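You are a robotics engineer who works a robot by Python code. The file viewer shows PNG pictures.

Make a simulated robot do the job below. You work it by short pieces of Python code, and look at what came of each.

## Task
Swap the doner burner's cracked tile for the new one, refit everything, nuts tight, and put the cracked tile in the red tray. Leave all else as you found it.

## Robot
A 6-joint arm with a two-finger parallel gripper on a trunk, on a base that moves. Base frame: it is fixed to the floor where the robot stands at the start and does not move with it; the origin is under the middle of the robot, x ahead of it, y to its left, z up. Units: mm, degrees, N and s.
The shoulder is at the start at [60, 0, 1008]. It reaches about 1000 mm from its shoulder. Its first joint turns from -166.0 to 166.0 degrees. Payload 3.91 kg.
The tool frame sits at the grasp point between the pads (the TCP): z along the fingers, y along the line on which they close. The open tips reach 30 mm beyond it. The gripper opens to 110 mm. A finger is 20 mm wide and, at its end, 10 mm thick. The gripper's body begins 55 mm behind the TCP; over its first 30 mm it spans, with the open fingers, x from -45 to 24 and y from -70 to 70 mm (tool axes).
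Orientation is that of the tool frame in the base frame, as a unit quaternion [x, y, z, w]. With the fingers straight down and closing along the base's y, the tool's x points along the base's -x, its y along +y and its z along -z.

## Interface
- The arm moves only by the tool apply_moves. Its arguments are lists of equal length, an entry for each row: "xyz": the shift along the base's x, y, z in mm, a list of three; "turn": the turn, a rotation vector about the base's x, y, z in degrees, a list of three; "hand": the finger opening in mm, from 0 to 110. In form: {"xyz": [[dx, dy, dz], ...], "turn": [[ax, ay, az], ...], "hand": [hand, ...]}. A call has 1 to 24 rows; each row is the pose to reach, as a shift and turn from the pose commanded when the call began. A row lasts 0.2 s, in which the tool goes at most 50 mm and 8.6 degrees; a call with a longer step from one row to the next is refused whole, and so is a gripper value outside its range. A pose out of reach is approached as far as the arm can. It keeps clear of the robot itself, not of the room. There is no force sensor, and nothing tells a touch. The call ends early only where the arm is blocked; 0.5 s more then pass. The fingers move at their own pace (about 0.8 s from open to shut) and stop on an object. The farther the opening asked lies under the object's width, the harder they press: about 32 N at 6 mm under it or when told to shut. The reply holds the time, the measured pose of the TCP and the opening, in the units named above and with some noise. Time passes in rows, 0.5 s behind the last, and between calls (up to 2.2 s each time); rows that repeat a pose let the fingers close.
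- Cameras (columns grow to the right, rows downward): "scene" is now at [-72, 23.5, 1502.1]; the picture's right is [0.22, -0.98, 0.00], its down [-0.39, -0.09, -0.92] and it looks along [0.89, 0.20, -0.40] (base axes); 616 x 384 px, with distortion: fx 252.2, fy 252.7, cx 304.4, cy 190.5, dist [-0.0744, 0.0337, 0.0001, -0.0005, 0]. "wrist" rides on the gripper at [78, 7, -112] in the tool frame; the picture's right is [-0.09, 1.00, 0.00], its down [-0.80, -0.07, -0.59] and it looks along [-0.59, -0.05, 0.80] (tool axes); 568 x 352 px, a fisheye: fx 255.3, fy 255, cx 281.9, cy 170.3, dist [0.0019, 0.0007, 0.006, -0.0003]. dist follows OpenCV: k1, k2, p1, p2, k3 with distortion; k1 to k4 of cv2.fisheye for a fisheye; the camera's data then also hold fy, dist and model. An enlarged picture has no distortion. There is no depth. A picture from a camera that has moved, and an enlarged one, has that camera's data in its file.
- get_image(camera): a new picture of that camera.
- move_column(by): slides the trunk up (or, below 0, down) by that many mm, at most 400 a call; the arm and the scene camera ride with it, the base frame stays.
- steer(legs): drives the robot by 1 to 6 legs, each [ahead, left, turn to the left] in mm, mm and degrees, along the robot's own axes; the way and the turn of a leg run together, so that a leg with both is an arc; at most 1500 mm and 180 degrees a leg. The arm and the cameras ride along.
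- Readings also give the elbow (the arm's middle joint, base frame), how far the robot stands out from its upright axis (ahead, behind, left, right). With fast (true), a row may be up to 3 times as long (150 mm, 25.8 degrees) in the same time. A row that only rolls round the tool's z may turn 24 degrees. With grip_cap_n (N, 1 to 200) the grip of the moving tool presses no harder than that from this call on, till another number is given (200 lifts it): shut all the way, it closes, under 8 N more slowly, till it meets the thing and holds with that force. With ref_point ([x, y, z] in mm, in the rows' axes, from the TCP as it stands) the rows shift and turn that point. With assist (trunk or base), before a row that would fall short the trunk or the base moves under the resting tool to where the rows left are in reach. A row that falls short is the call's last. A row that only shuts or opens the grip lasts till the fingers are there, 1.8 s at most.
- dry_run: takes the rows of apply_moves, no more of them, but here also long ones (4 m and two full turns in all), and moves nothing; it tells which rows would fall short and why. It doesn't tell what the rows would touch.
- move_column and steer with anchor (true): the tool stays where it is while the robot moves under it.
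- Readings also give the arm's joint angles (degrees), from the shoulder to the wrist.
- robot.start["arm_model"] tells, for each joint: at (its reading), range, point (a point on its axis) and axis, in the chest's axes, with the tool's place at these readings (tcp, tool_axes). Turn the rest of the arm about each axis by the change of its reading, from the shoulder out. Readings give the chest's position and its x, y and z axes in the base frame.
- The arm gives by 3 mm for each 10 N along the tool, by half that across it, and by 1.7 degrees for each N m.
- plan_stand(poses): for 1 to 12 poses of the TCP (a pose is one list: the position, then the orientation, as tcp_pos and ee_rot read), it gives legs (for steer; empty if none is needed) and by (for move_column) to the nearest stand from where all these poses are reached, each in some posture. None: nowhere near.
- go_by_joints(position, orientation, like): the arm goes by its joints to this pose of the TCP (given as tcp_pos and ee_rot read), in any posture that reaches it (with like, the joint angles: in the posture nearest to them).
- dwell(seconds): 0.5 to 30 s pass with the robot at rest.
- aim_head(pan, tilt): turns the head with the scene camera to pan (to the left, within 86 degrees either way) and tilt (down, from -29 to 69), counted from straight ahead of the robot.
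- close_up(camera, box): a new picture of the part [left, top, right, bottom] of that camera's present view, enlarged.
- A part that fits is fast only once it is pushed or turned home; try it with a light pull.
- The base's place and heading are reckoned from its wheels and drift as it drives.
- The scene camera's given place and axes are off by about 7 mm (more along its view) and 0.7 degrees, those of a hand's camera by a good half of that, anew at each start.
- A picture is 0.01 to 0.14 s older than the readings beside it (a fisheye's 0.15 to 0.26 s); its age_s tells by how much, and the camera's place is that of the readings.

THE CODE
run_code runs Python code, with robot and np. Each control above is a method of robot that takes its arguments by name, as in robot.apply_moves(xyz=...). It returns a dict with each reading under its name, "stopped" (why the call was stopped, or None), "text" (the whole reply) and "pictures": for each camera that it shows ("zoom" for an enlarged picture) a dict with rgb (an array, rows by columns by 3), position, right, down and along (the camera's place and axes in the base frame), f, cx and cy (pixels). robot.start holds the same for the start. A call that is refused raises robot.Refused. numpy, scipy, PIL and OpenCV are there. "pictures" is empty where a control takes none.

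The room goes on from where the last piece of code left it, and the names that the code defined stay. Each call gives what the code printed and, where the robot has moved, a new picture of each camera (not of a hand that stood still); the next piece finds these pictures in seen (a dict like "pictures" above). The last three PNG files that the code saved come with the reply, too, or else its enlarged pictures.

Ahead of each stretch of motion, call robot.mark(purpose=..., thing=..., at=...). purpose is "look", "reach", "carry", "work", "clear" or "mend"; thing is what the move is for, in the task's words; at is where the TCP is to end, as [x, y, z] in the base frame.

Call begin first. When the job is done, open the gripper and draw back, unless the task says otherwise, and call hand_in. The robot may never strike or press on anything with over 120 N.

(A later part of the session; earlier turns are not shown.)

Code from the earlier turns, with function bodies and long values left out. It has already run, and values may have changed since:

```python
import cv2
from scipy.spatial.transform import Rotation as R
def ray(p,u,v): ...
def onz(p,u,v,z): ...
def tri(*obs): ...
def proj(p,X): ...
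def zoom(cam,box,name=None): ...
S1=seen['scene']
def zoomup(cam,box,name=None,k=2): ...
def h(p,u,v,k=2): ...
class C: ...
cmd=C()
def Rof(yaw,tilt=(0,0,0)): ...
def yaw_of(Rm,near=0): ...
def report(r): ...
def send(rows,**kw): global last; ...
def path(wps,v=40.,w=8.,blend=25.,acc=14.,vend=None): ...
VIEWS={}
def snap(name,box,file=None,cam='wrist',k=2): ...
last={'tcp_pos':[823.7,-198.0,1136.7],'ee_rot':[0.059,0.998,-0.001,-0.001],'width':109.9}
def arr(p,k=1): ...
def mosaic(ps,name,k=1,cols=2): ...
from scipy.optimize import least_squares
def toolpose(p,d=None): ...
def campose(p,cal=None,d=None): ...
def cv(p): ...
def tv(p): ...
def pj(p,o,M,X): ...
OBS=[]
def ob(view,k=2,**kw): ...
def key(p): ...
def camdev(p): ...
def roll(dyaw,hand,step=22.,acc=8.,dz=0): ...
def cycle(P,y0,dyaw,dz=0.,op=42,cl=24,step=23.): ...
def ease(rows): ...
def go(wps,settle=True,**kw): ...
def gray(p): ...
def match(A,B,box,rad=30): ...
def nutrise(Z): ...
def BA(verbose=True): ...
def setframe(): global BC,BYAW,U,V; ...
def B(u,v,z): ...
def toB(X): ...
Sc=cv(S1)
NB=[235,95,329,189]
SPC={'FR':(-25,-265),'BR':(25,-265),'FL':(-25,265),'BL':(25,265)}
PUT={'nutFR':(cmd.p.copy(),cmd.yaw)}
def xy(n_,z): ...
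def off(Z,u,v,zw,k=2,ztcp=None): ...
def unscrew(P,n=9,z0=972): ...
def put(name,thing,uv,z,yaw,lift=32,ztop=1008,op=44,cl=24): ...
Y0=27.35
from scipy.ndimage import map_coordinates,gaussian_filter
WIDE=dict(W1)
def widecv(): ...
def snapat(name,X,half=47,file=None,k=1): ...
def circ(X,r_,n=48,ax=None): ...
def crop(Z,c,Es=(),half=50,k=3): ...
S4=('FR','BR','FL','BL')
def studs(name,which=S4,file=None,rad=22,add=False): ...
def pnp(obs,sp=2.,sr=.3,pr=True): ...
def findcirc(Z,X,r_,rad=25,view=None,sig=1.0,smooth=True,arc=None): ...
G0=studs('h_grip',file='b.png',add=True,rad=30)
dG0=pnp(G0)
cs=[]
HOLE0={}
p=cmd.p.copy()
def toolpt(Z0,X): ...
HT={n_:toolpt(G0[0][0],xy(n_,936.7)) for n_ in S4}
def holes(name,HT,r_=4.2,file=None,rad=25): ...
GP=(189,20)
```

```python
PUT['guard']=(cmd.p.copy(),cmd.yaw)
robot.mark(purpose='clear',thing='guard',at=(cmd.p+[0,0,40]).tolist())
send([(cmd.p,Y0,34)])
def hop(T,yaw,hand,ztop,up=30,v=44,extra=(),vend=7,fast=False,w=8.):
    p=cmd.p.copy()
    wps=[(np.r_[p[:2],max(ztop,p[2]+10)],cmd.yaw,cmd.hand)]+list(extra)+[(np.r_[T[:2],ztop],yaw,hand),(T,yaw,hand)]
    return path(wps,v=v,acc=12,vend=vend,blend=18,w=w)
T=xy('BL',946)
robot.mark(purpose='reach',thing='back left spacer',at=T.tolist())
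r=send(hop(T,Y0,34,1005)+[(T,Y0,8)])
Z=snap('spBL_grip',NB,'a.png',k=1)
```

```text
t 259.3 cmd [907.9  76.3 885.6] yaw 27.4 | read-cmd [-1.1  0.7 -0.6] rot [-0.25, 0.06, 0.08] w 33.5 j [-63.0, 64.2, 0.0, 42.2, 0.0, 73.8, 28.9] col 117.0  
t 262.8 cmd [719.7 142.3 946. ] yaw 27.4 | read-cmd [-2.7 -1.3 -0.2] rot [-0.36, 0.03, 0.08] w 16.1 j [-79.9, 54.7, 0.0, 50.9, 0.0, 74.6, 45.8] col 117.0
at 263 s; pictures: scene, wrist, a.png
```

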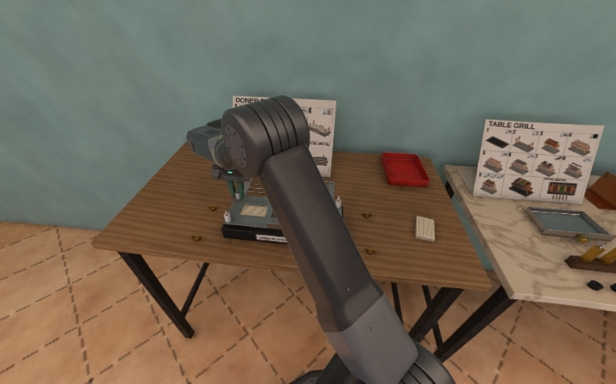

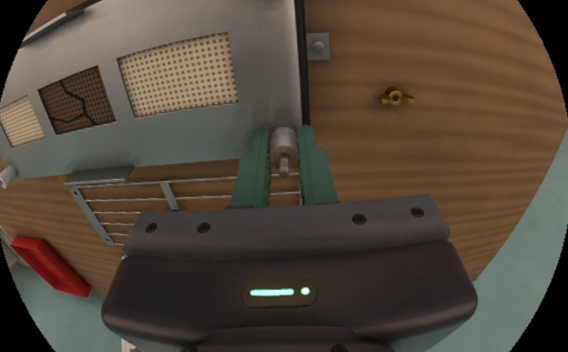

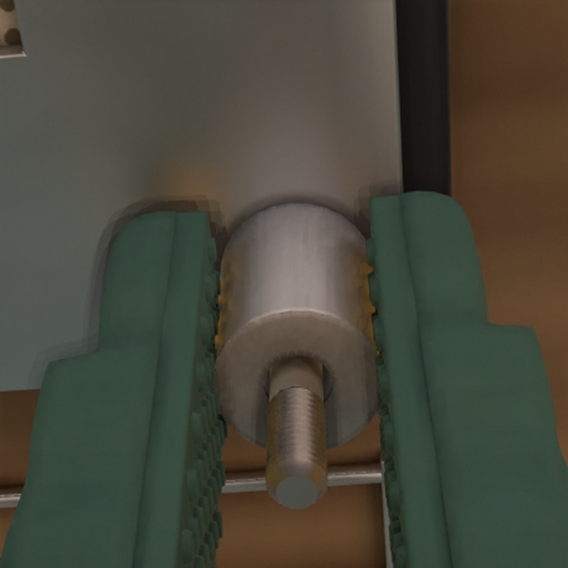

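```python
NAME=dict(FR='front right',BR='back right',FL='front left',BL='back left')
def spacer_off(n_):
    p=cmd.p.copy();T=B(*SPC[n_],885.8)
    robot.mark(purpose='carry',thing=NAME[n_]+' spacer',at=T.tolist())
    rows=path([(p+[0,0,66],Y0,8),(B(*SPC[n_],1008),Y0,8),(T,Y0,8)],v=36,acc=7,vend=7,blend=15)
    send(ease(rows));Za=snap('sp%s_set'%n_,NB);PUT['sp'+n_]=(cmd.p.copy(),cmd.yaw)
    robot.mark(purpose='clear',thing=NAME[n_]+' spacer',at=(T+[0,0,40]).tolist())
    send([(cmd.p,Y0,34)]);return Za,snap('sp%s_left'%n_,NB)
def spacer_grip(n_,extra=()):
    T=xy(n_,946);robot.mark(purpose='reach',thing=NAME[n_]+' spacer',at=T.tolist())
    send(hop(T,Y0,34,1008,extra=extra)+[(T,Y0,8)]);return snap('sp%s_grip'%n_,NB)
Za,Zb=spacer_off('BL');Zc_=spacer_grip('FL');mosaic([Za,Zb,Zc_],'a.png',cols=3)
```

```text
t 266.3 cmd [626.1 209.6 885.8] yaw 27.4 | read-cmd [-0.9 -0.3  1. ] rot [-0.36, 0.03, 0.08] w 16.0 j [-88.8, 63.2, 0.0, 43.8, 0.1, 73.2, 54.7] col 117.0  
t 267.1 cmd [626.1 209.6 885.8] yaw 27.4 | read-cmd [-0.5 -0.   1.3] rot [-0.45, -0.11, 0.08] w 33.7 j [-88.7, 63.3, 0.0, 43.6, 0.0, 73.3, 54.6] col 117.0  
t 270.3 cmd [627.   94.3 946. ] yaw 27.4 | read-cmd [-1.6  0.3  1.2] rot [-0.36, 0.03, 0.08] w 15.8 j [-87.1, 45.5, 0.0, 68.5, 0.0, 66.2, 53.0] col 117.0
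at 270 s; pictures: scene, wrist, a.png
```

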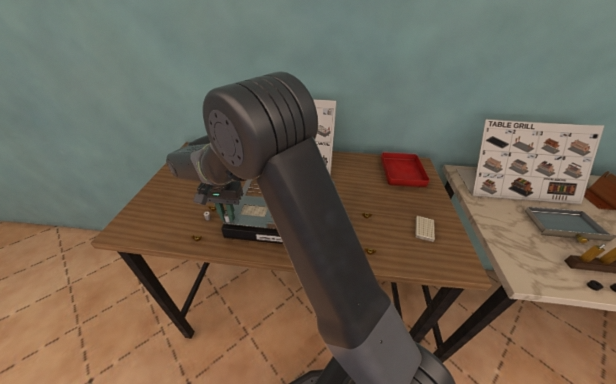

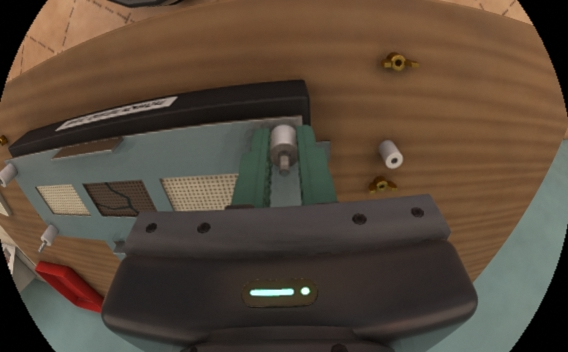

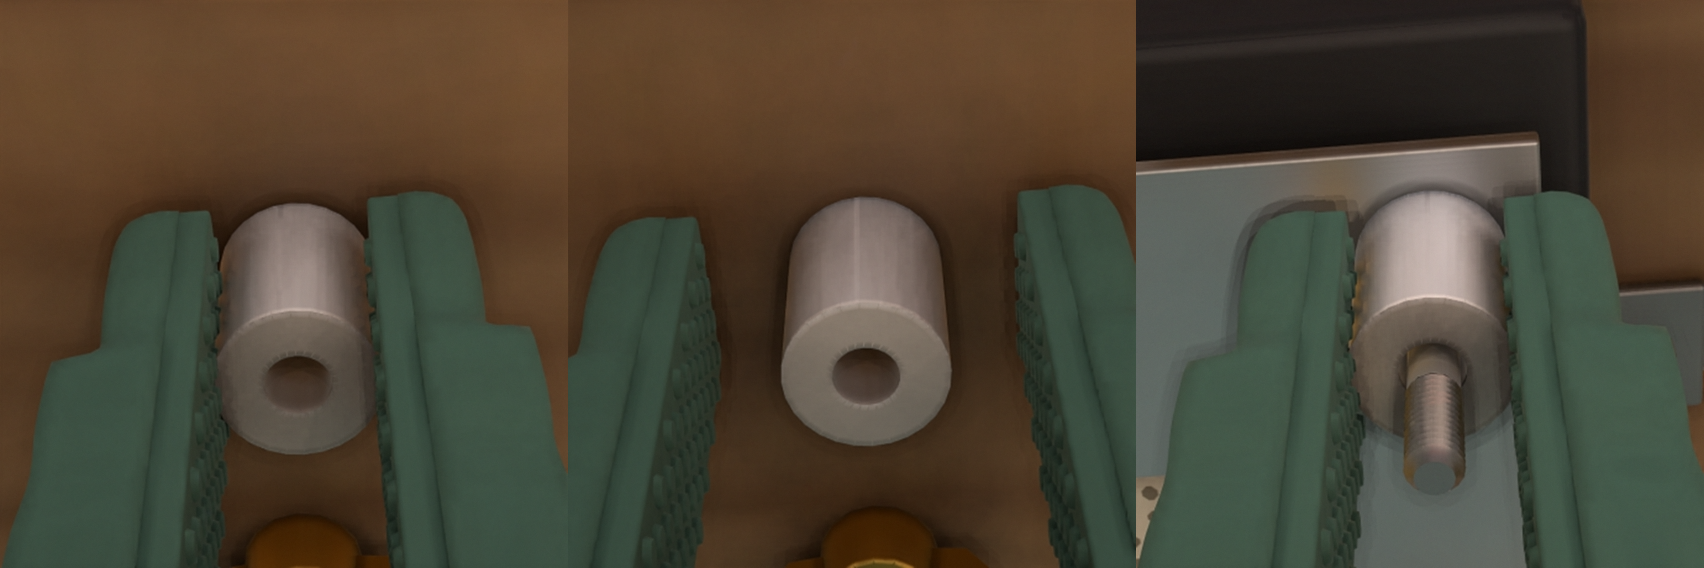

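```python
def spacer_off(n_):
    p=cmd.p.copy();T=B(*SPC[n_],884.9)
    robot.mark(purpose='carry',thing=NAME[n_]+' spacer',at=T.tolist())
    rows=path([(p+[0,0,66],Y0,8),(B(*SPC[n_],1008),Y0,8),(T,Y0,8)],v=36,acc=7,vend=7,blend=15)
    send(ease(rows));Za=snap('sp%s_set'%n_,NB);PUT['sp'+n_]=(cmd.p.copy(),cmd.yaw)
    robot.mark(purpose='clear',thing=NAME[n_]+' spacer',at=(T+[0,0,40]).tolist())
    send([(cmd.p,Y0,34)]);return Za,snap('sp%s_left'%n_,NB)
def small(ps,name,cols=None,s=.5):
    mosaic([dict(rgb=cv2.resize(p['rgb'],None,fx=s,fy=s,interpolation=cv2.INTER_AREA)) for p in ps],name,cols=cols or len(ps))
Za,Zb=spacer_off('FL');Zc_=spacer_grip('BR')
assert 14.5<last['width']<17.5
Zd,Ze=spacer_off('BR');Zf=spacer_grip('FR')
small([Za,Zb,Zc_,Zd,Ze,Zf],'a.png',cols=3)
```

```text
t 273.2 cmd [586.1 189.  884.9] yaw 27.4 | read-cmd [-1.1  0.9  0.1] rot [-0.36, 0.03, 0.08] w 15.8 j [-92.0, 59.7, 0.0, 51.4, 0.0, 69.1, 57.8] col 117.0  
t 274.0 cmd [586.1 189.  884.9] yaw 27.4 | read-cmd [-1.4 -0.1 -0.8] rot [-0.45, -0.11, 0.08] w 33.9 j [-92.0, 59.8, 0.0, 51.2, 0.0, 69.2, 57.8] col 117.0  
t 278.9 cmd [ 871.5 -151.1  946. ] yaw 27.4 | read-cmd [-0.3  0.7  0. ] rot [-0.17, -0.28, -0.06] w 16.0 j [-52.2, 38.0, 0.0, 82.7, -0.3, 59.1, 18.3] col 117.0  
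t 282.5 cmd [ 893.2 -252.2  884.9] yaw 27.4 | read-cmd [-1.6  0.9  0.2] rot [-0.39, 0.14, 0.06] w 16.0 j [-41.5, 40.2, 0.0, 91.8, -0.2, 48.2, 7.5] col 117.0  
t 283.3 cmd [ 893.2 -252.2  884.9] yaw 27.4 | read-cmd [-0.7 -0.3  0.3] rot [-0.17, -0.28, -0.06] w 33.7 j [-41.5, 40.0, 0.0, 92.2, -0.2, 47.6, 7.6] col 117.0  
t 286.5 cmd [ 778.8 -199.   946. ] yaw 27.4 | read-cmd [-1.3  0.   0.8] rot [-0.25, 0.06, -0.06] w 15.6 j [-56.7, 27.4, 0.0, 100.3, 0.0, 52.6, 22.6] col 117.0
at 287 s; pictures: scene, wrist, a.png
```

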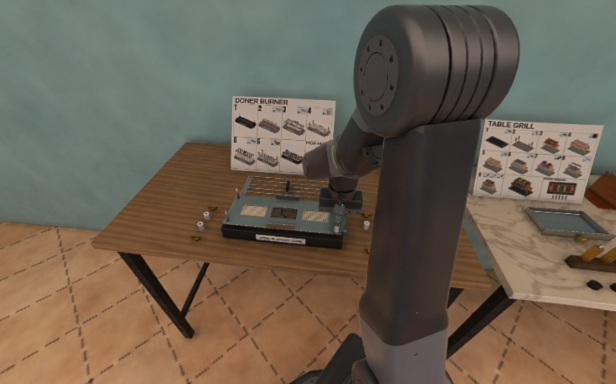

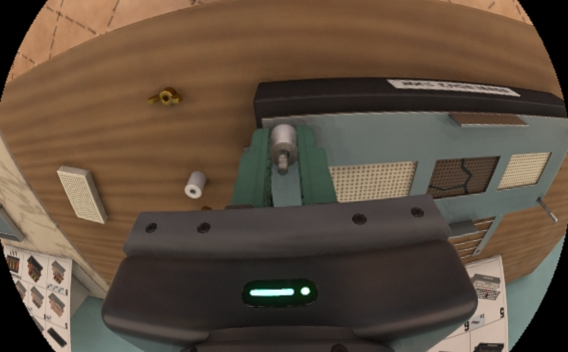

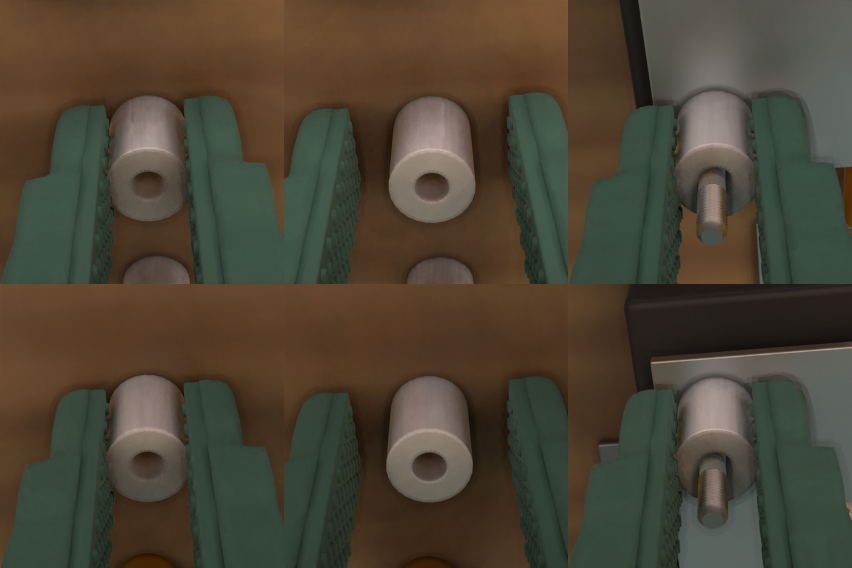

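```python
Zt1=snapat('tab1',B(-66,0,918),half=50,file='a.png',k=1)
Zt2=snap('s_tab',[256,190,312,236],'b.png',cam='scene',k=1)
q=dict(Zt2);q.update({k:S1[k] for k in('position','right','down','along')});Zt2c=cv(q)
for zz in(908.7,926.7): print(zz,proj(cv(Zt1),[B(-66,-40,zz),B(-66,40,zz)]).tolist(),proj(Zt2c,[B(-66,-40,zz),B(-66,40,zz),B(66,-40,zz),B(66,40,zz)]).round(1).tolist())
Za,Zb=spacer_off('FR');small([Za,Zb],'c.png')
```

```text
908.7 [[30.261664058756708, 326.42225054435255], [324.10882095146053, 302.58110940178267]] [[390.5, 334.4], [166.3, 313.9], [438.6, 84.0], [240.8, 67.9]]
926.7 [[73.62559288772712, 351.6010303916245], [399.2433760549949, 326.0316632415986]] [[389.4, 299.5], [161.7, 279.0], [438.3, 49.9], [237.8, 33.8]]
t 289.3 cmd [ 848.8 -275.2  884.9] yaw 27.4 | read-cmd [-1.1  0.   1.9] rot [-0.22, -0.05, 0.06] w 15.6 j [-42.3, 35.7, 0.0, 100.6, -0.2, 43.7, 8.3] col 117.0  
t 290.1 cmd [ 848.8 -275.2  884.9] yaw 27.4 | read-cmd [-1.   0.2 -1.2] rot [-0.25, 0.06, 0.19] w 33.9 j [-42.4, 35.9, 0.0, 100.7, -0.2, 43.5, 8.3] col 117.0
at 290 s; pictures: scene, wrist, a.png, b.png, c.png
```

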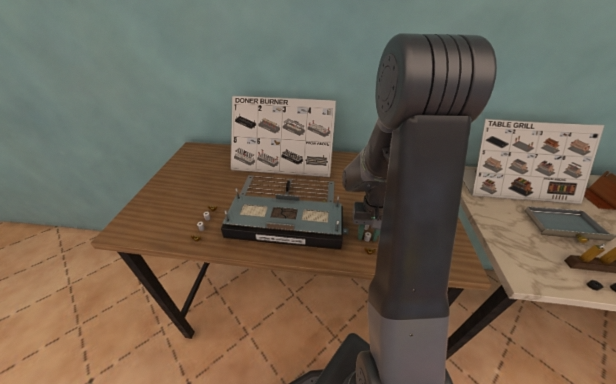

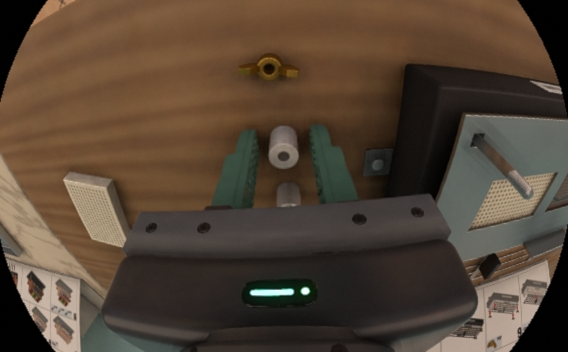

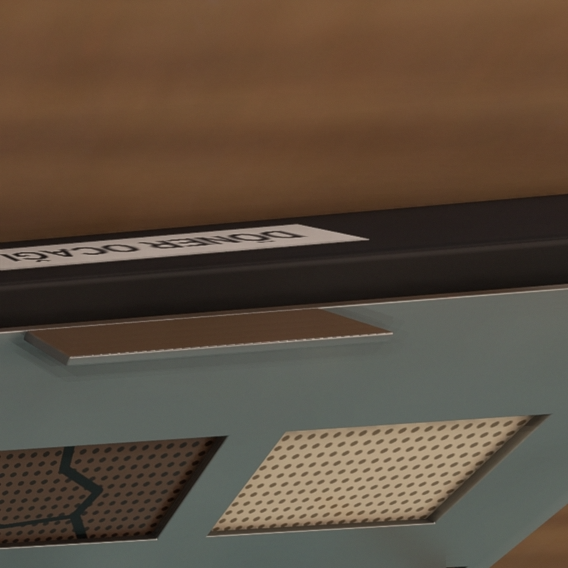

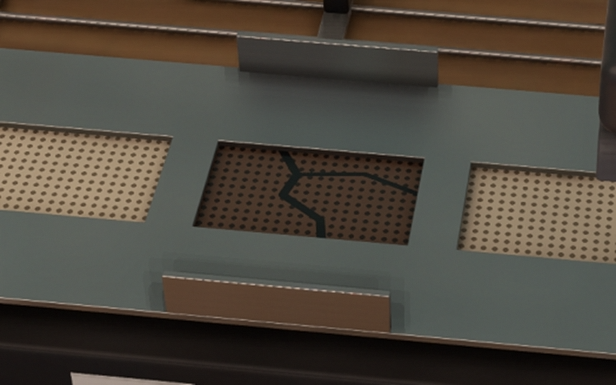

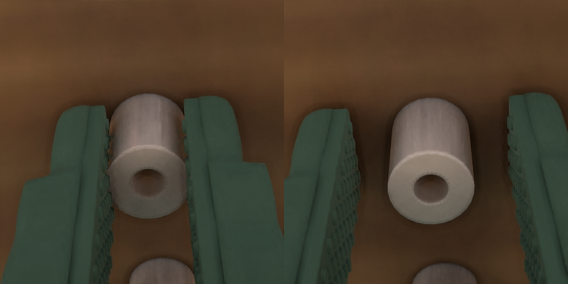

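```python
Zh=snapat('fhole',xy('FR',915),half=30,file='b.png')
X=xy('FR',908.7);sq=np.array([X+a*U+b*V for a,b in((4,4),(4,-4),(-4,-4),(-4,4))]);print(proj(cv(Zh),sq))
print('table right edge',toB(onz(Sc,489,286,849)),toB(onz(Sc,430,160,849)))
YF=Y0+90
T=B(-65,0,941)
robot.mark(purpose='reach',thing='tile frame',at=T.tolist())
p=cmd.p.copy()
rows=path([(p+[0,0,40],Y0,34),(p+[0,0,130],Y0+15,34),(B(-65,0,1005),YF,24),(T,YF,24)],v=40,w=16,acc=12,vend=6,blend=22)
r=send(ease(rows),fast=True)
Z=snap('tab_at',NB,'a.png',k=1)
print(proj(cv(Z),[B(-65,-40,926.7),B(-65,-40,908.7),B(-65,0,926.7)]))
```

```text
[[210.1 303.9]
 [120.4 310.5]
 [160.2 231.8]
 [254.3 224.6]]
table right edge [-153.9 -588.2  849. ] [ 475.2 -595.   849. ]
t 294.3 cmd [691.5 -58.2 941. ] yaw 117.3 | read-cmd [-1.5  0.1  2. ] rot [-0.02, -0.26, -0.12] w 23.6 j [-76.0, 33.4, 0.0, 91.6, -0.2, 54.9, -47.8] col 117.0  
[[259.4 -23.1]
 [261.8 -83.4]
 [296.2 357.5]]
at 294 s; pictures: scene, wrist, b.png, a.png
```

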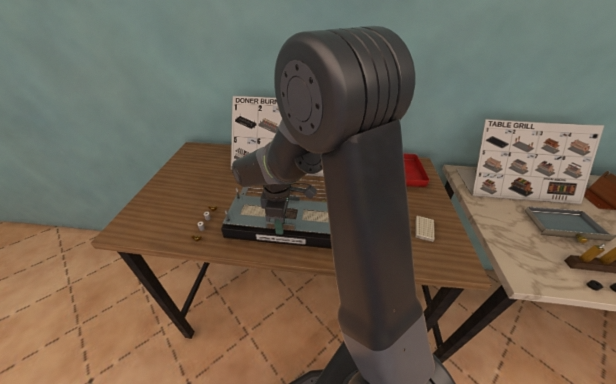

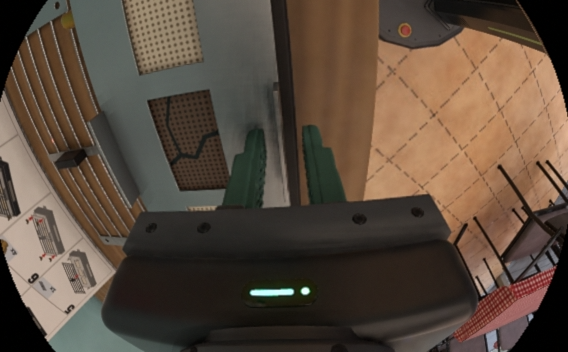

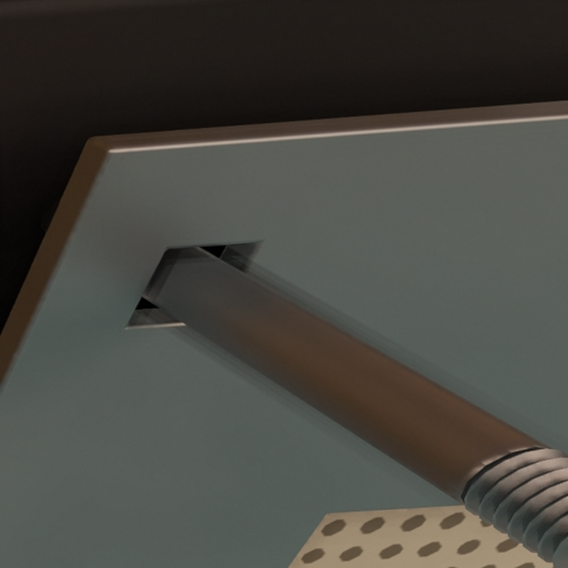

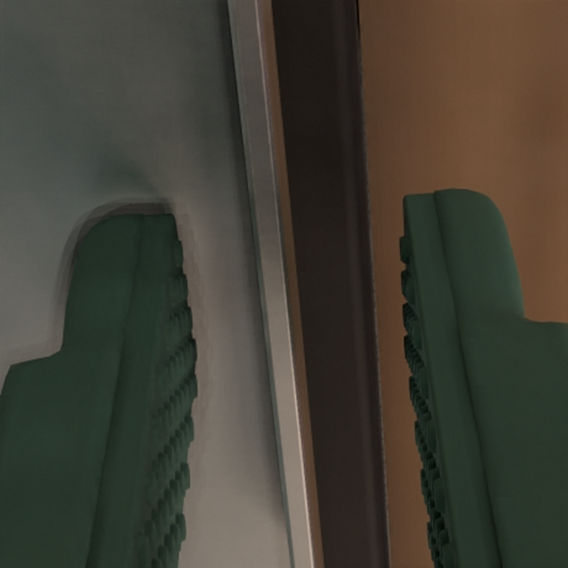

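```python
WIN={}
for nm,v0 in(('1',97.9),('2',0),('3',-97.9)):
    for a,su in(('F',-1),('B',1)):
        for b,sv in(('L',1),('R',-1)): WIN[nm+a+b]=np.array([23.27*su,v0+40.2*sv,908.9])
def fitcorner(Z,q,X,dirs,ln=9.,rad=22):
    "corner X with two edges along dirs; shift search on edge strength"
    t=np.linspace(.6,ln,24);c=proj(q,X)[0];Es=[proj(q,X+np.outer(t,d)) for d in dirs]
    Ns=[];
    for E in Es:
        T=E[-1]-E[0];n=np.array([T[1],-T[0]])/np.linalg.norm(T);Ns.append(np.tile(n,(len(E),1)))
    E=np.vstack(Es);N=np.vstack(Ns)
    I=Z['rgb'].astype(np.float32);gx=[gaussian_filter(I[...,k],1.,order=(0,1)) for k in range(3)];gy=[gaussian_filter(I[...,k],1.,order=(1,0)) for k in range(3)]
    def sc(D):
        Pn=E[None]+D[:,None];co=[Pn[...,1],Pn[...,0]]
        g=[(map_coordinates(gx[k],co,order=1)*N[:,0]+map_coordinates(gy[k],co,order=1)*N[:,1]) for k in range(3)]
        return sum(np.sqrt(np.sqrt(sum(np.median(a[:,s],1)**2 for a in g))) for s in(slice(0,24),slice(24,48)))
    g=np.arange(-rad,rad+.1,1.);D=np.stack(np.meshgrid(g,g),-1).reshape(-1,2);d=D[sc(D).argmax()]
    g=np.arange(-1,1.01,.2);D=d+np.stack(np.meshgrid(g,g),-1).reshape(-1,2);d=D[sc(D).argmax()]
    return c+d,E+d
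def wincorners(name,which,file,rad=22):
    out=[];cs=[]
    for n_ in which:
        X=B(*WIN[n_]);Z=snapat(name+n_,X,half=40);q=cv(Z)
        c,E=fitcorner(Z,q,X,[U*(1 if n_[1]=='F' else -1),V*(1 if n_[2]=='R' else -1)],rad=rad);out.append((Z,X,c));cs.append(crop(Z,c,[E,c],half=45,k=2))
    mosaic(cs,file,cols=len(cs));return out
WC=['3FL','3BL','2FR','2BR','2BL']
o1=wincorners('tab_at_',WC,'a.png');o2=studs('tab_at',('BL',),file='b.png')
d=pnp(o1+o2)
for Z,X,c in o1+o2: print((proj(cv(Z),X)[0]-c).round(1),end=' ')
```

```text
pose dev uvz [-1.23  0.09 -0.35] rot uvz [ 0.01 -0.52 -0.14] rms px 1.13
[1.1 1.2] [0.1 1.9] [-0.3 -2.1] [-1.4 -1.2] [0.6 0.8] [-0.4 -0.3]
at 294 s; pictures: a.png, b.png
```

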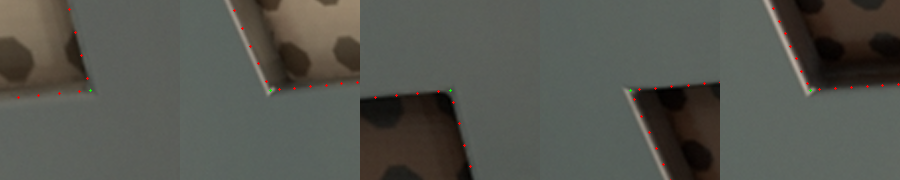

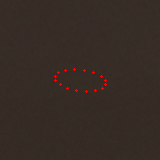

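```python
d=pnp(o1)
T=cmd.p+U*1.3
send([(T,YF,16),(T,YF,0)])
oG=wincorners('tab_grip_',WC,'a.png');dF0=pnp(oG)
FGRIP=(cmd.p.copy(),dF0.copy())
WT={n_:toolpt(oG[0][0],B(*WIN[n_])) for n_ in WIN}   # window corners in the tool frame at the grip
FW0=robot.get_image(camera='wrist')['pictures']['wrist']
robot.mark(purpose='carry',thing='tile frame',at=B(120,-350,884).tolist())
r=go([(T+[0,0,20],YF,0)],v=7,acc=3,vend=5)
snap('s_tmp',[215,180,345,250],'b.png',cam='scene',k=1)
```

```text
pose dev uvz [-1.31  0.02 -0.55] rot uvz [ 0.07 -0.65 -0.08] rms px 1.16
t 295.2 cmd [692.7 -57.6 941. ] yaw 117.3 | read-cmd [-0.6 -0.3  2.2] rot [-0.12, -0.2, -0.12] w 2.7 j [-75.8, 33.6, 0.0, 91.3, -0.2, 55.0, -48.0] col 117.0  
pose dev uvz [-1.14 -0.4  -0.86] rot uvz [ 0.03 -0.61 -0.05] rms px 1.11
t 296.5 cmd [692.7 -57.6 961. ] yaw 117.3 | read-cmd [0.1 0.1 0.6] rot [-0.14, 0.22, -0.18] w 2.7 j [-75.8, 31.9, 0.0, 90.1, 0.1, 58.2, -48.2] col 117.0
at 297 s; pictures: scene, wrist, a.png, b.png
```

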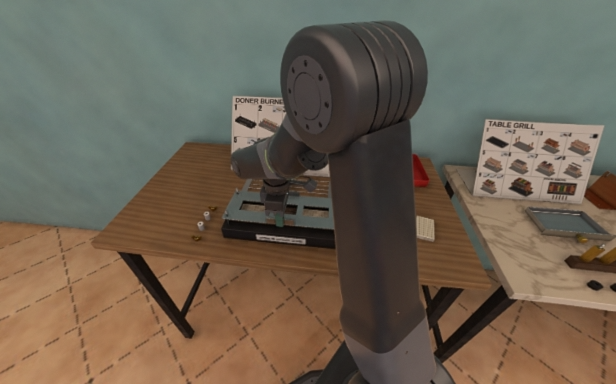

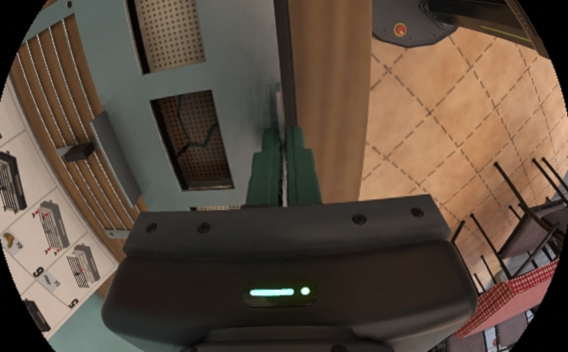

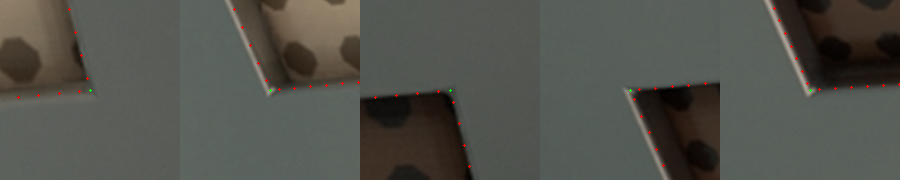

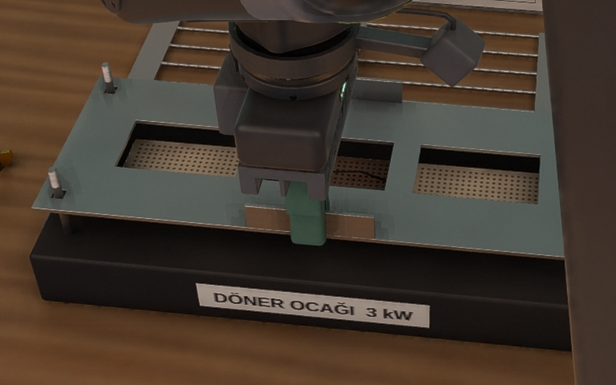

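```python
Rt0=toolpose(oG[0][0])[1];Ut,Vt=Rt0.inv().apply(U),Rt0.inv().apply(V)
WREF={n_:(Z,c) for n_,(Z,X,c) in zip(WC,oG)}
def inhand(name,file,rad=30):
    "rigid shift/turn (tool frame, about the tab) of the frame against the first grip"
    out=[];cs=[]
    for n_ in WC:
        u,v=proj(tv(WIDE),WT[n_])[0];Z=snap(name+n_,[u-40,max(v-40,0),u+40,v+40]);q=tv(Z)
        c,E=fitcorner(Z,q,WT[n_],[Ut*(1 if n_[1]=='F' else -1),Vt*(1 if n_[2]=='R' else -1)],rad=rad)
        Z0,c0=WREF[n_];X=onz(tv(Z0),*c0,WT[n_][2]);out.append((q,X,c));cs.append(crop(Z,c,[E,c],half=45,k=2))
    mosaic(cs,file,cols=len(cs));o=np.array([0,0,22.])
    def res(d): return np.r_[np.ravel([proj(q,R.from_rotvec(d[3:],degrees=True).apply(X-o)+o+d[:3])[0]-c for q,X,c in out]),d[:3]/[1.5,.2,1.5],d[3:]/[3,1,.3]]
    so=least_squares(res,np.zeros(6),loss='soft_l1')
    with np.printoptions(precision=2): print('in hand: shift',so.x[:3],'turn',so.x[3:],'res',so.fun[:-6])
    return so.x
inhand('fup','a.png')
r=go([(T+[0,0,62],YF,0)],v=12,acc=5,vend=6)
e=inhand('fup2','c.png')
snap('s_tmp',[215,175,345,245],'b.png',cam='scene',k=1)
```

```text
in hand: shift [-0.64 -0.73  0.71] turn [-0.79  0.56  0.62] res [ 0.56 -0.14 -9.76  0.47 -0.21  0.1   0.79 -5.08  0.85  0.72]
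t 297.9 cmd [ 692.7  -57.6 1003. ] yaw 117.3 | read-cmd [-0.7  0.  -0.1] rot [-0.14, 0.22, -0.18] w 2.7 j [-75.7, 28.5, 0.0, 87.1, 0.1, 64.5, -48.2] col 117.0  
in hand: shift [ 0.27 -0.02 -0.09] turn [-0.45 -0.23 -0.14] res [ 0.61  3.69 -0.58 -0.46 -0.47 -0.74  0.23 -0.19  0.25  0.18]
at 298 s; pictures: scene, wrist, a.png, c.png, b.png
```

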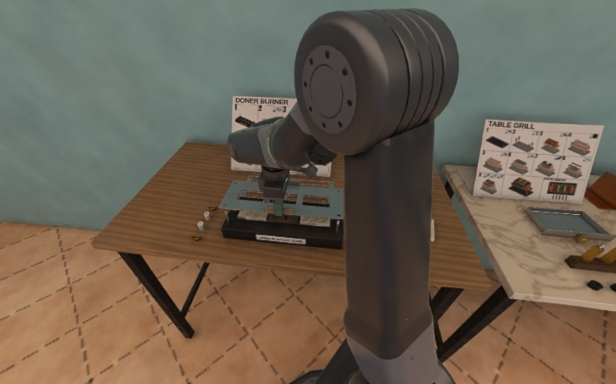

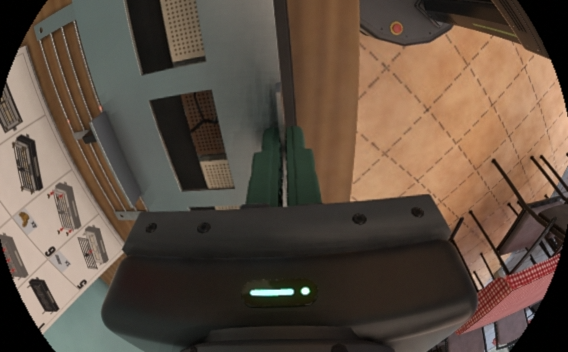

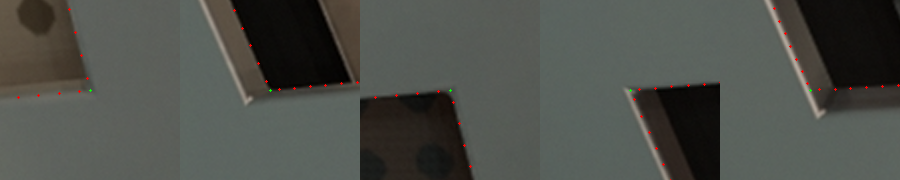

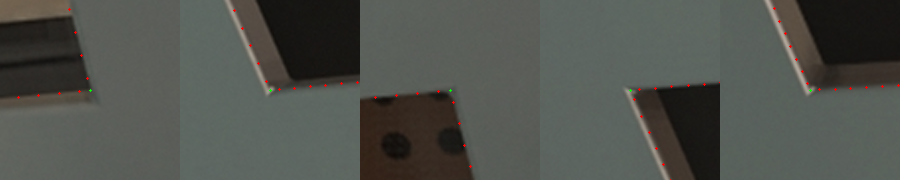

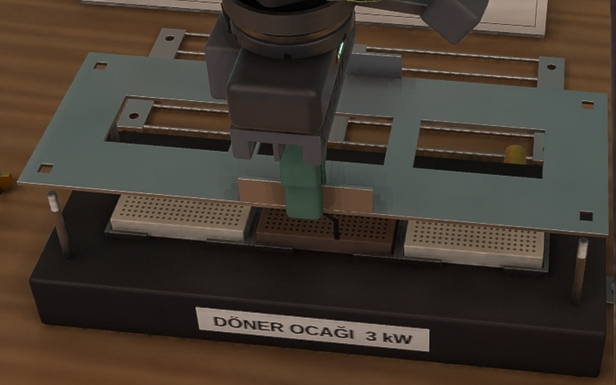

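```python
SH0=VIEWS['s_tmp'];FHOV=(cmd.p.copy())
FP=(120,-356)
r=go([(B(*FP,1006),YF,0),(B(*FP,882.6),YF,0)],v=36,acc=8,vend=6,blend=20)
e=inhand('fset','c.png')
```

```text
t 302.1 cmd [1019.4 -289.4  882.6] yaw 117.3 | read-cmd [ 0.5 -0.   1.5] rot [-0.02, -0.26, -0.12] w 2.8 j [-31.1, 50.0, 0.0, 72.0, -0.1, 57.6, -92.8] col 117.0  
in hand: shift [ 0.08 -0.01  0.03] turn [-0.27 -0.06 -0.01] res [-0.06  0.21 -0.29 -0.09  0.07 -0.15  0.32 -0.03 -0.03  0.05]
at 302 s; pictures: scene, wrist, c.png
```

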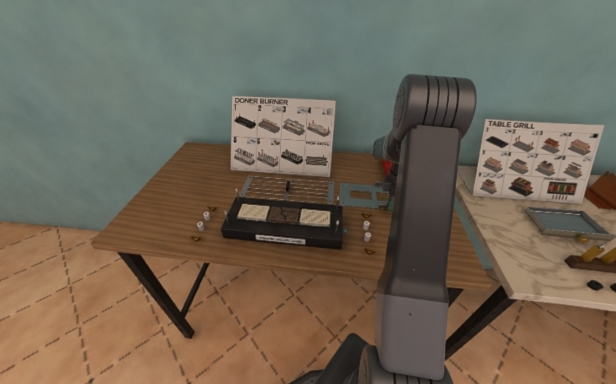

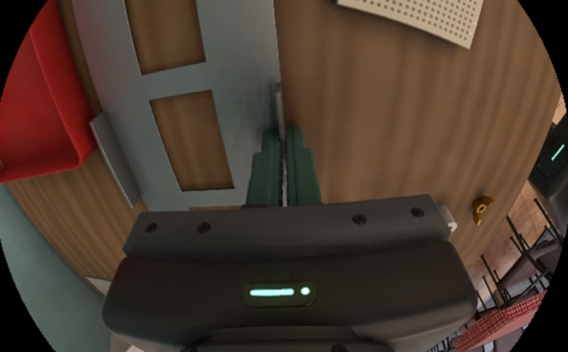

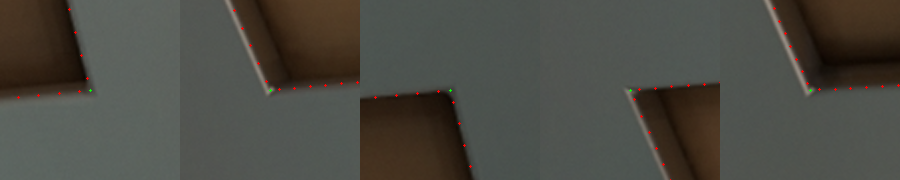

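```python
PUT['frame']=(cmd.p.copy(),cmd.yaw)
robot.mark(purpose='clear',thing='tile frame',at=(cmd.p+[0,0,40]).tolist())
send([(cmd.p,YF,22)])
e=inhand('fleft',"c.png")
Zs=snap('s_tiles',[236,195,336,235],'a.png',cam='scene',k=2)
Zs2=snap('s_tiles2',[258,196,314,231],'b.png',cam='scene',k=2)
```

```text
t 302.8 cmd [1019.4 -289.4  882.6] yaw 117.3 | read-cmd [0.9 0.5 1.4] rot [-0.02, -0.26, -0.12] w 21.6 j [-31.0, 50.2, 0.0, 71.8, 0.0, 57.8, -92.8] col 117.0  
in hand: shift [ 0.08 -0.03 -0.29] turn [0.03 0.01 0.03] res [-0.04  0.27 -0.3  -0.11  0.1  -0.26  0.28  0.02  0.03  0.08]
at 303 s; pictures: scene, wrist, c.png, a.png, b.png
```

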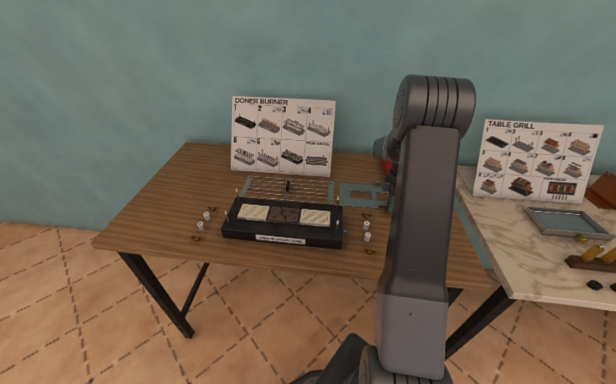

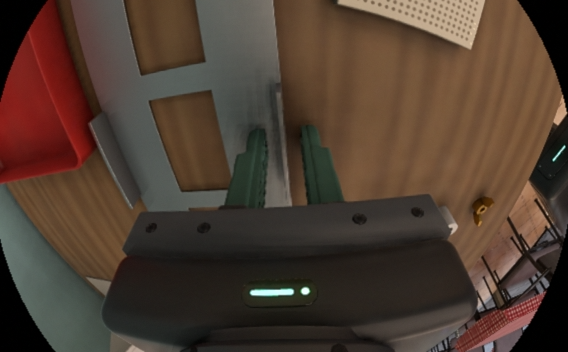

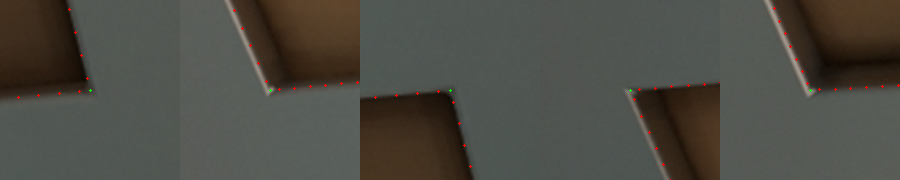

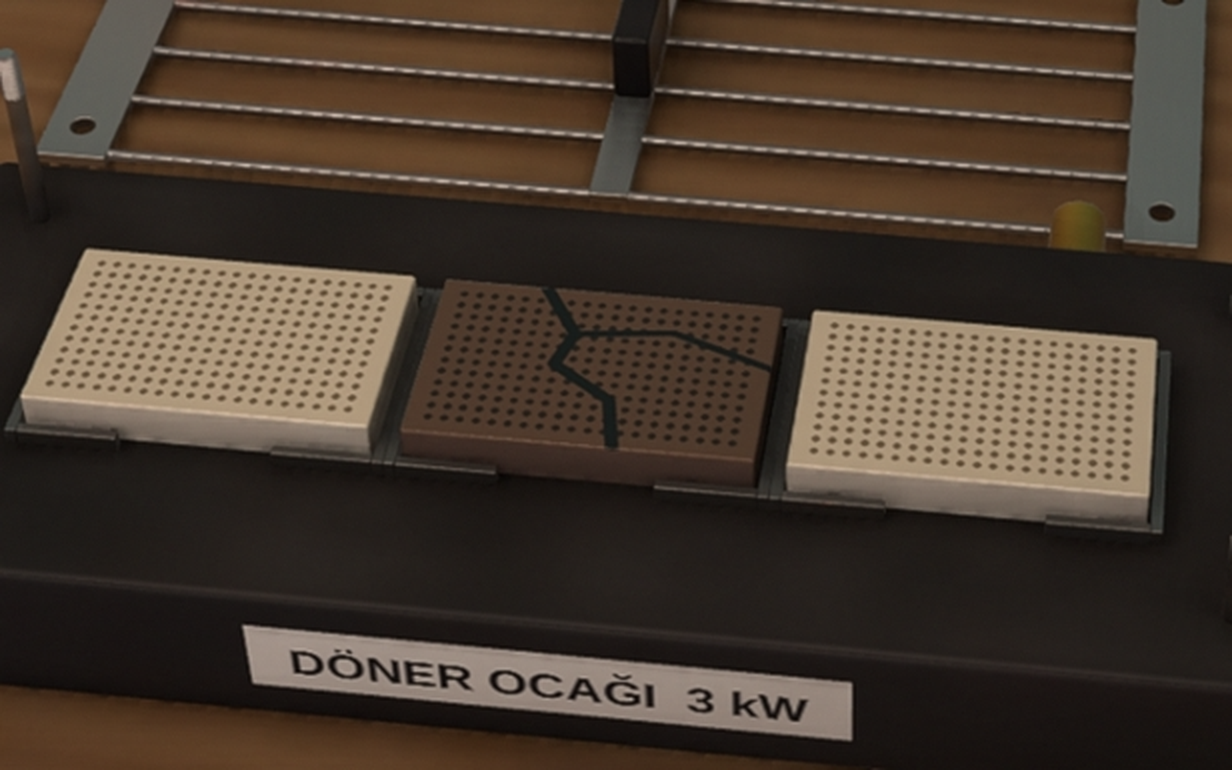

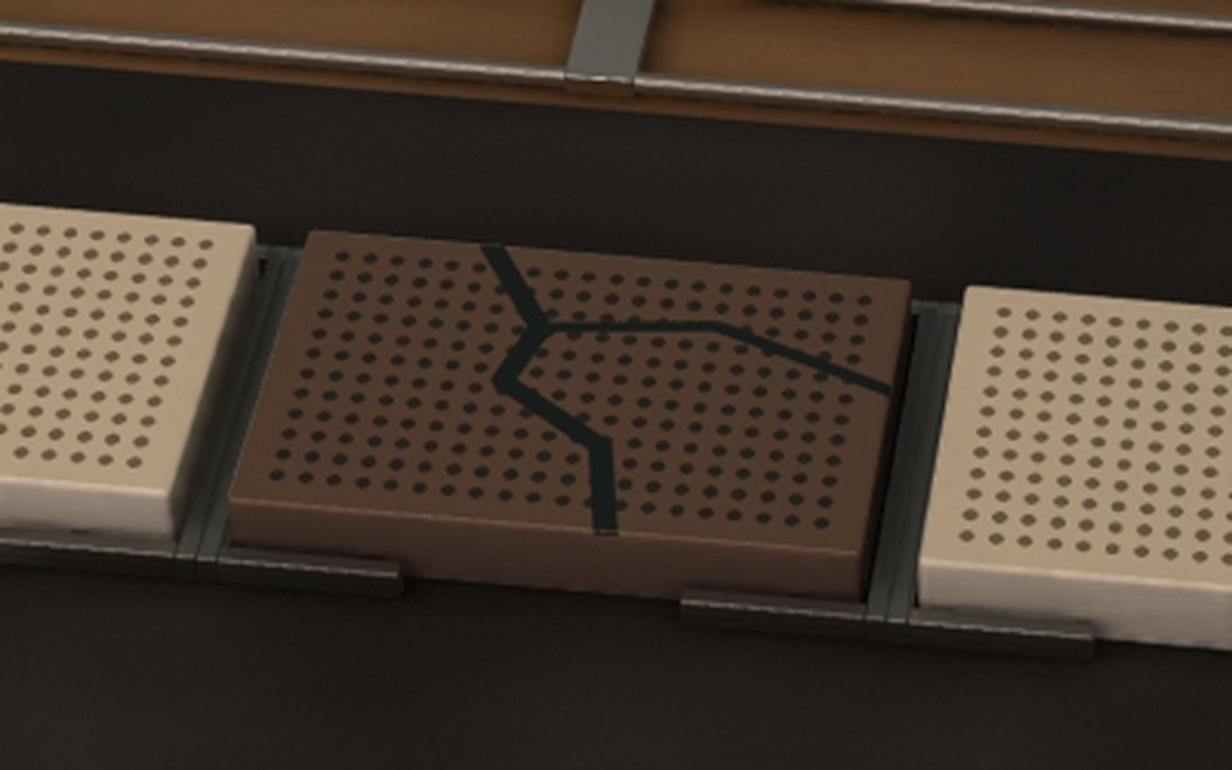

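```python
def sc(Z):
    q=dict(Z);q.update({k:S1[k] for k in('position','right','down','along')});return cv(q)
q=sc(Zs2);print([toB(onz(*h(q,*uv),906.7)) for uv in[(231,495),(858,550),(910,281),(309,231)]])
for zz in(894,895): print(toB(onz(*h(q,400,598),zz)),toB(onz(*h(q,682,623),zz)))
T=B(0,0,927.5)
robot.mark(purpose='reach',thing='cracked tile',at=T.tolist())
r=send(ease(hop(T,YF,72,1010,vend=6)))
Z=snap('ct_at',[180,50,390,235],'a.png',k=2)
```

```text
[array([-27.6,  44.6, 906.7]), array([-27.5, -44.1, 906.7]), array([ 26.6, -44.4, 906.7]), array([ 26.5,  45.1, 906.7])]
[-32.5  20.4 894. ] [-32.5 -19.7 894. ]
[-33.4  20.1 895. ] [-33.4 -19.9 895. ]
t 307.0 cmd [749.2 -28.4 927.5] yaw 117.3 | read-cmd [-0.5 -1.9 -0.4] rot [-0.2, 0.12, 0.13] w 71.7 j [-71.0, 40.4, 0.0, 82.0, 0.1, 57.7, -53.2] col 117.0
at 307 s; pictures: scene, wrist, a.png
```

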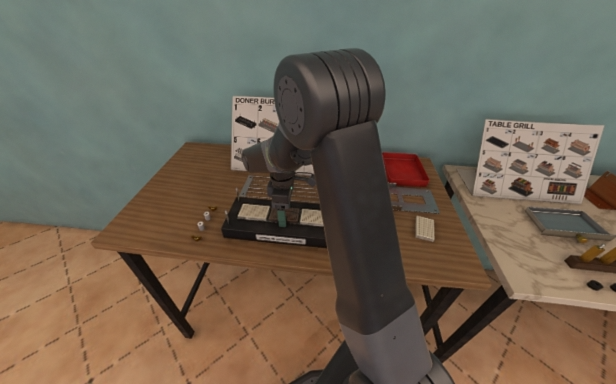

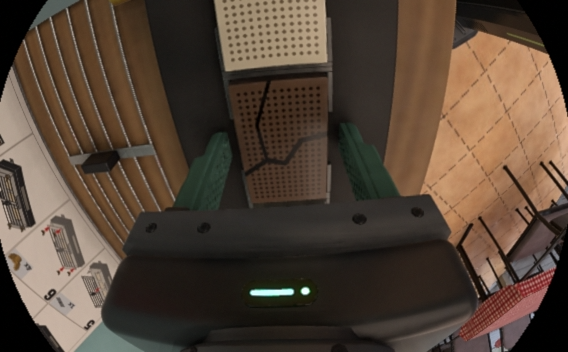

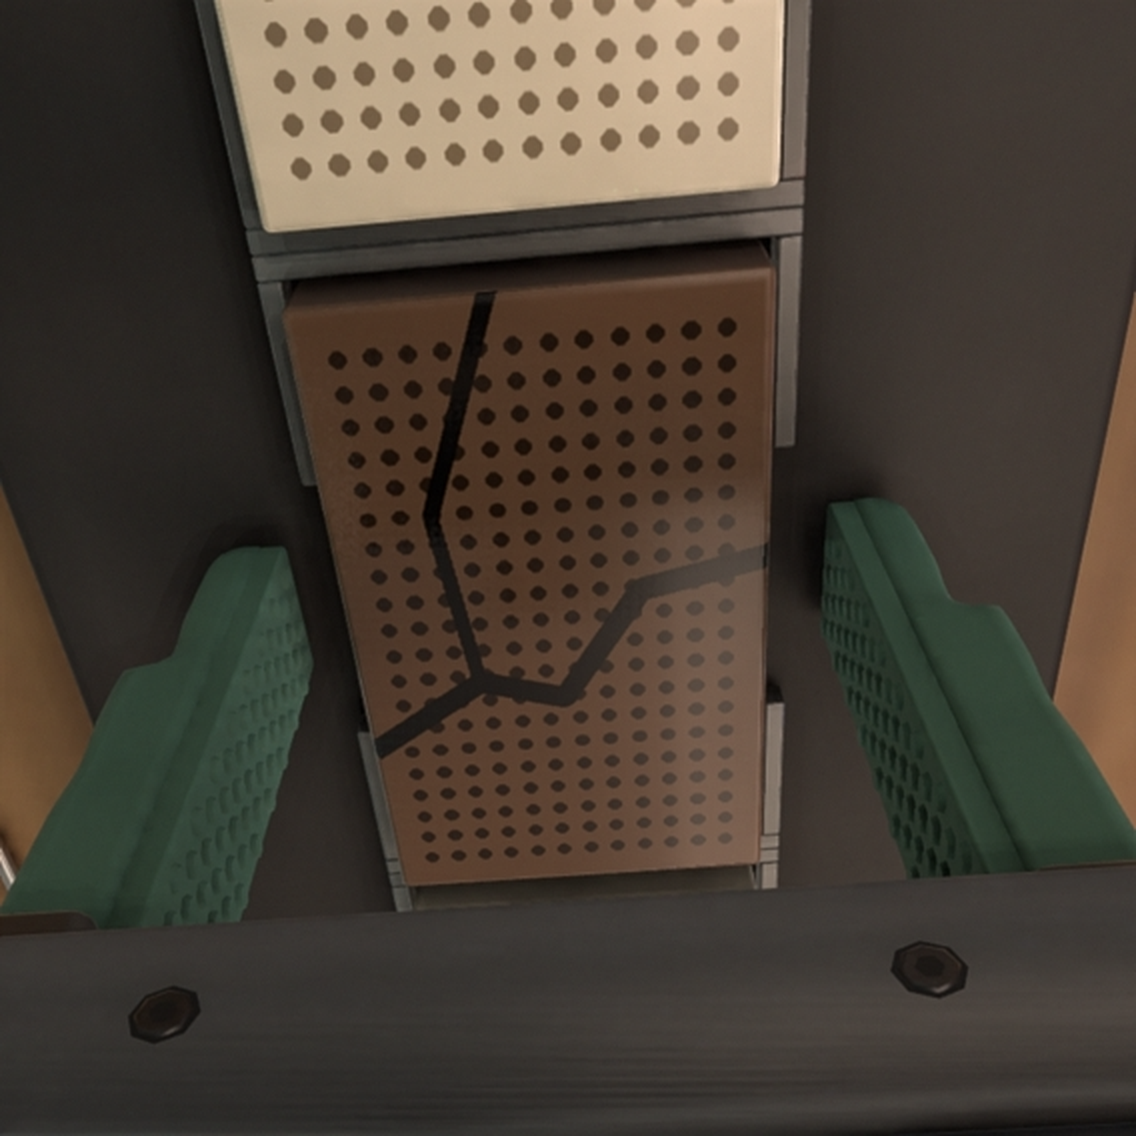

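```python
Z=VIEWS['ct_at'];q=tv(Z)
CT=np.array([onz(*h(q,*uv),20.5) for uv in[(285,316),(771,274),(759,864),(408,886)]]);print(CT,CT.mean(0))
print([onz(*h(q,*uv),29) for uv in[(282,281),(777,237)]],[onz(*h(q,*uv),20.5) for uv in[(264,232),(779,185)]])
o=Rof(YF).apply([0,CT.mean(0)[1],0]);T=cmd.p+o;print(o)
send([(T,YF,64),(T,YF,44)],grip_cap_n=20)
Zg=snap('ct_grip',[180,50,390,235])
robot.mark(purpose='carry',thing='cracked tile',at=B(-20,-355,881).tolist())
r=go([(T+[0,0,70],YF,44)],v=20,acc=5,vend=8)
mosaic([Zg,snap('ct_up',[180,20,390,205])],'a.png')
snap('s_seat',[258,196,314,231],'b.png',cam='scene',k=1)
```

```text
[[ 43.2 -27.7  20.5]
 [ 43.1  27.1  20.5]
 [-45.7  27.2  20.5]
 [-45.6 -27.6  20.5]] [-1.2 -0.3 20.5]
[array([ 44.8, -29.2,  29. ]), array([44.7, 29. , 29. ])] [array([ 52.3, -28. ,  20.5]), array([52.3, 27.7, 20.5])]
[0.2 0.1 0. ]
t 308.3 cmd [749.5 -28.2 927.5] yaw 117.3 | read-cmd [-0.3  0.5  0.4] rot [-0.02, -0.26, 0.13] w 55.4 j [-71.1, 40.3, 0.0, 82.0, -0.2, 57.5, -52.9] col 117.0  
t 310.0 cmd [749.5 -28.2 997.5] yaw 117.3 | read-cmd [-0.3  0.5  0.3] rot [-0.12, -0.2, 0.13] w 55.4 j [-71.1, 35.0, 0.0, 77.9, -0.2, 67.1, -52.9] col 117.0
at 310 s; pictures: scene, wrist, a.png, b.png
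```

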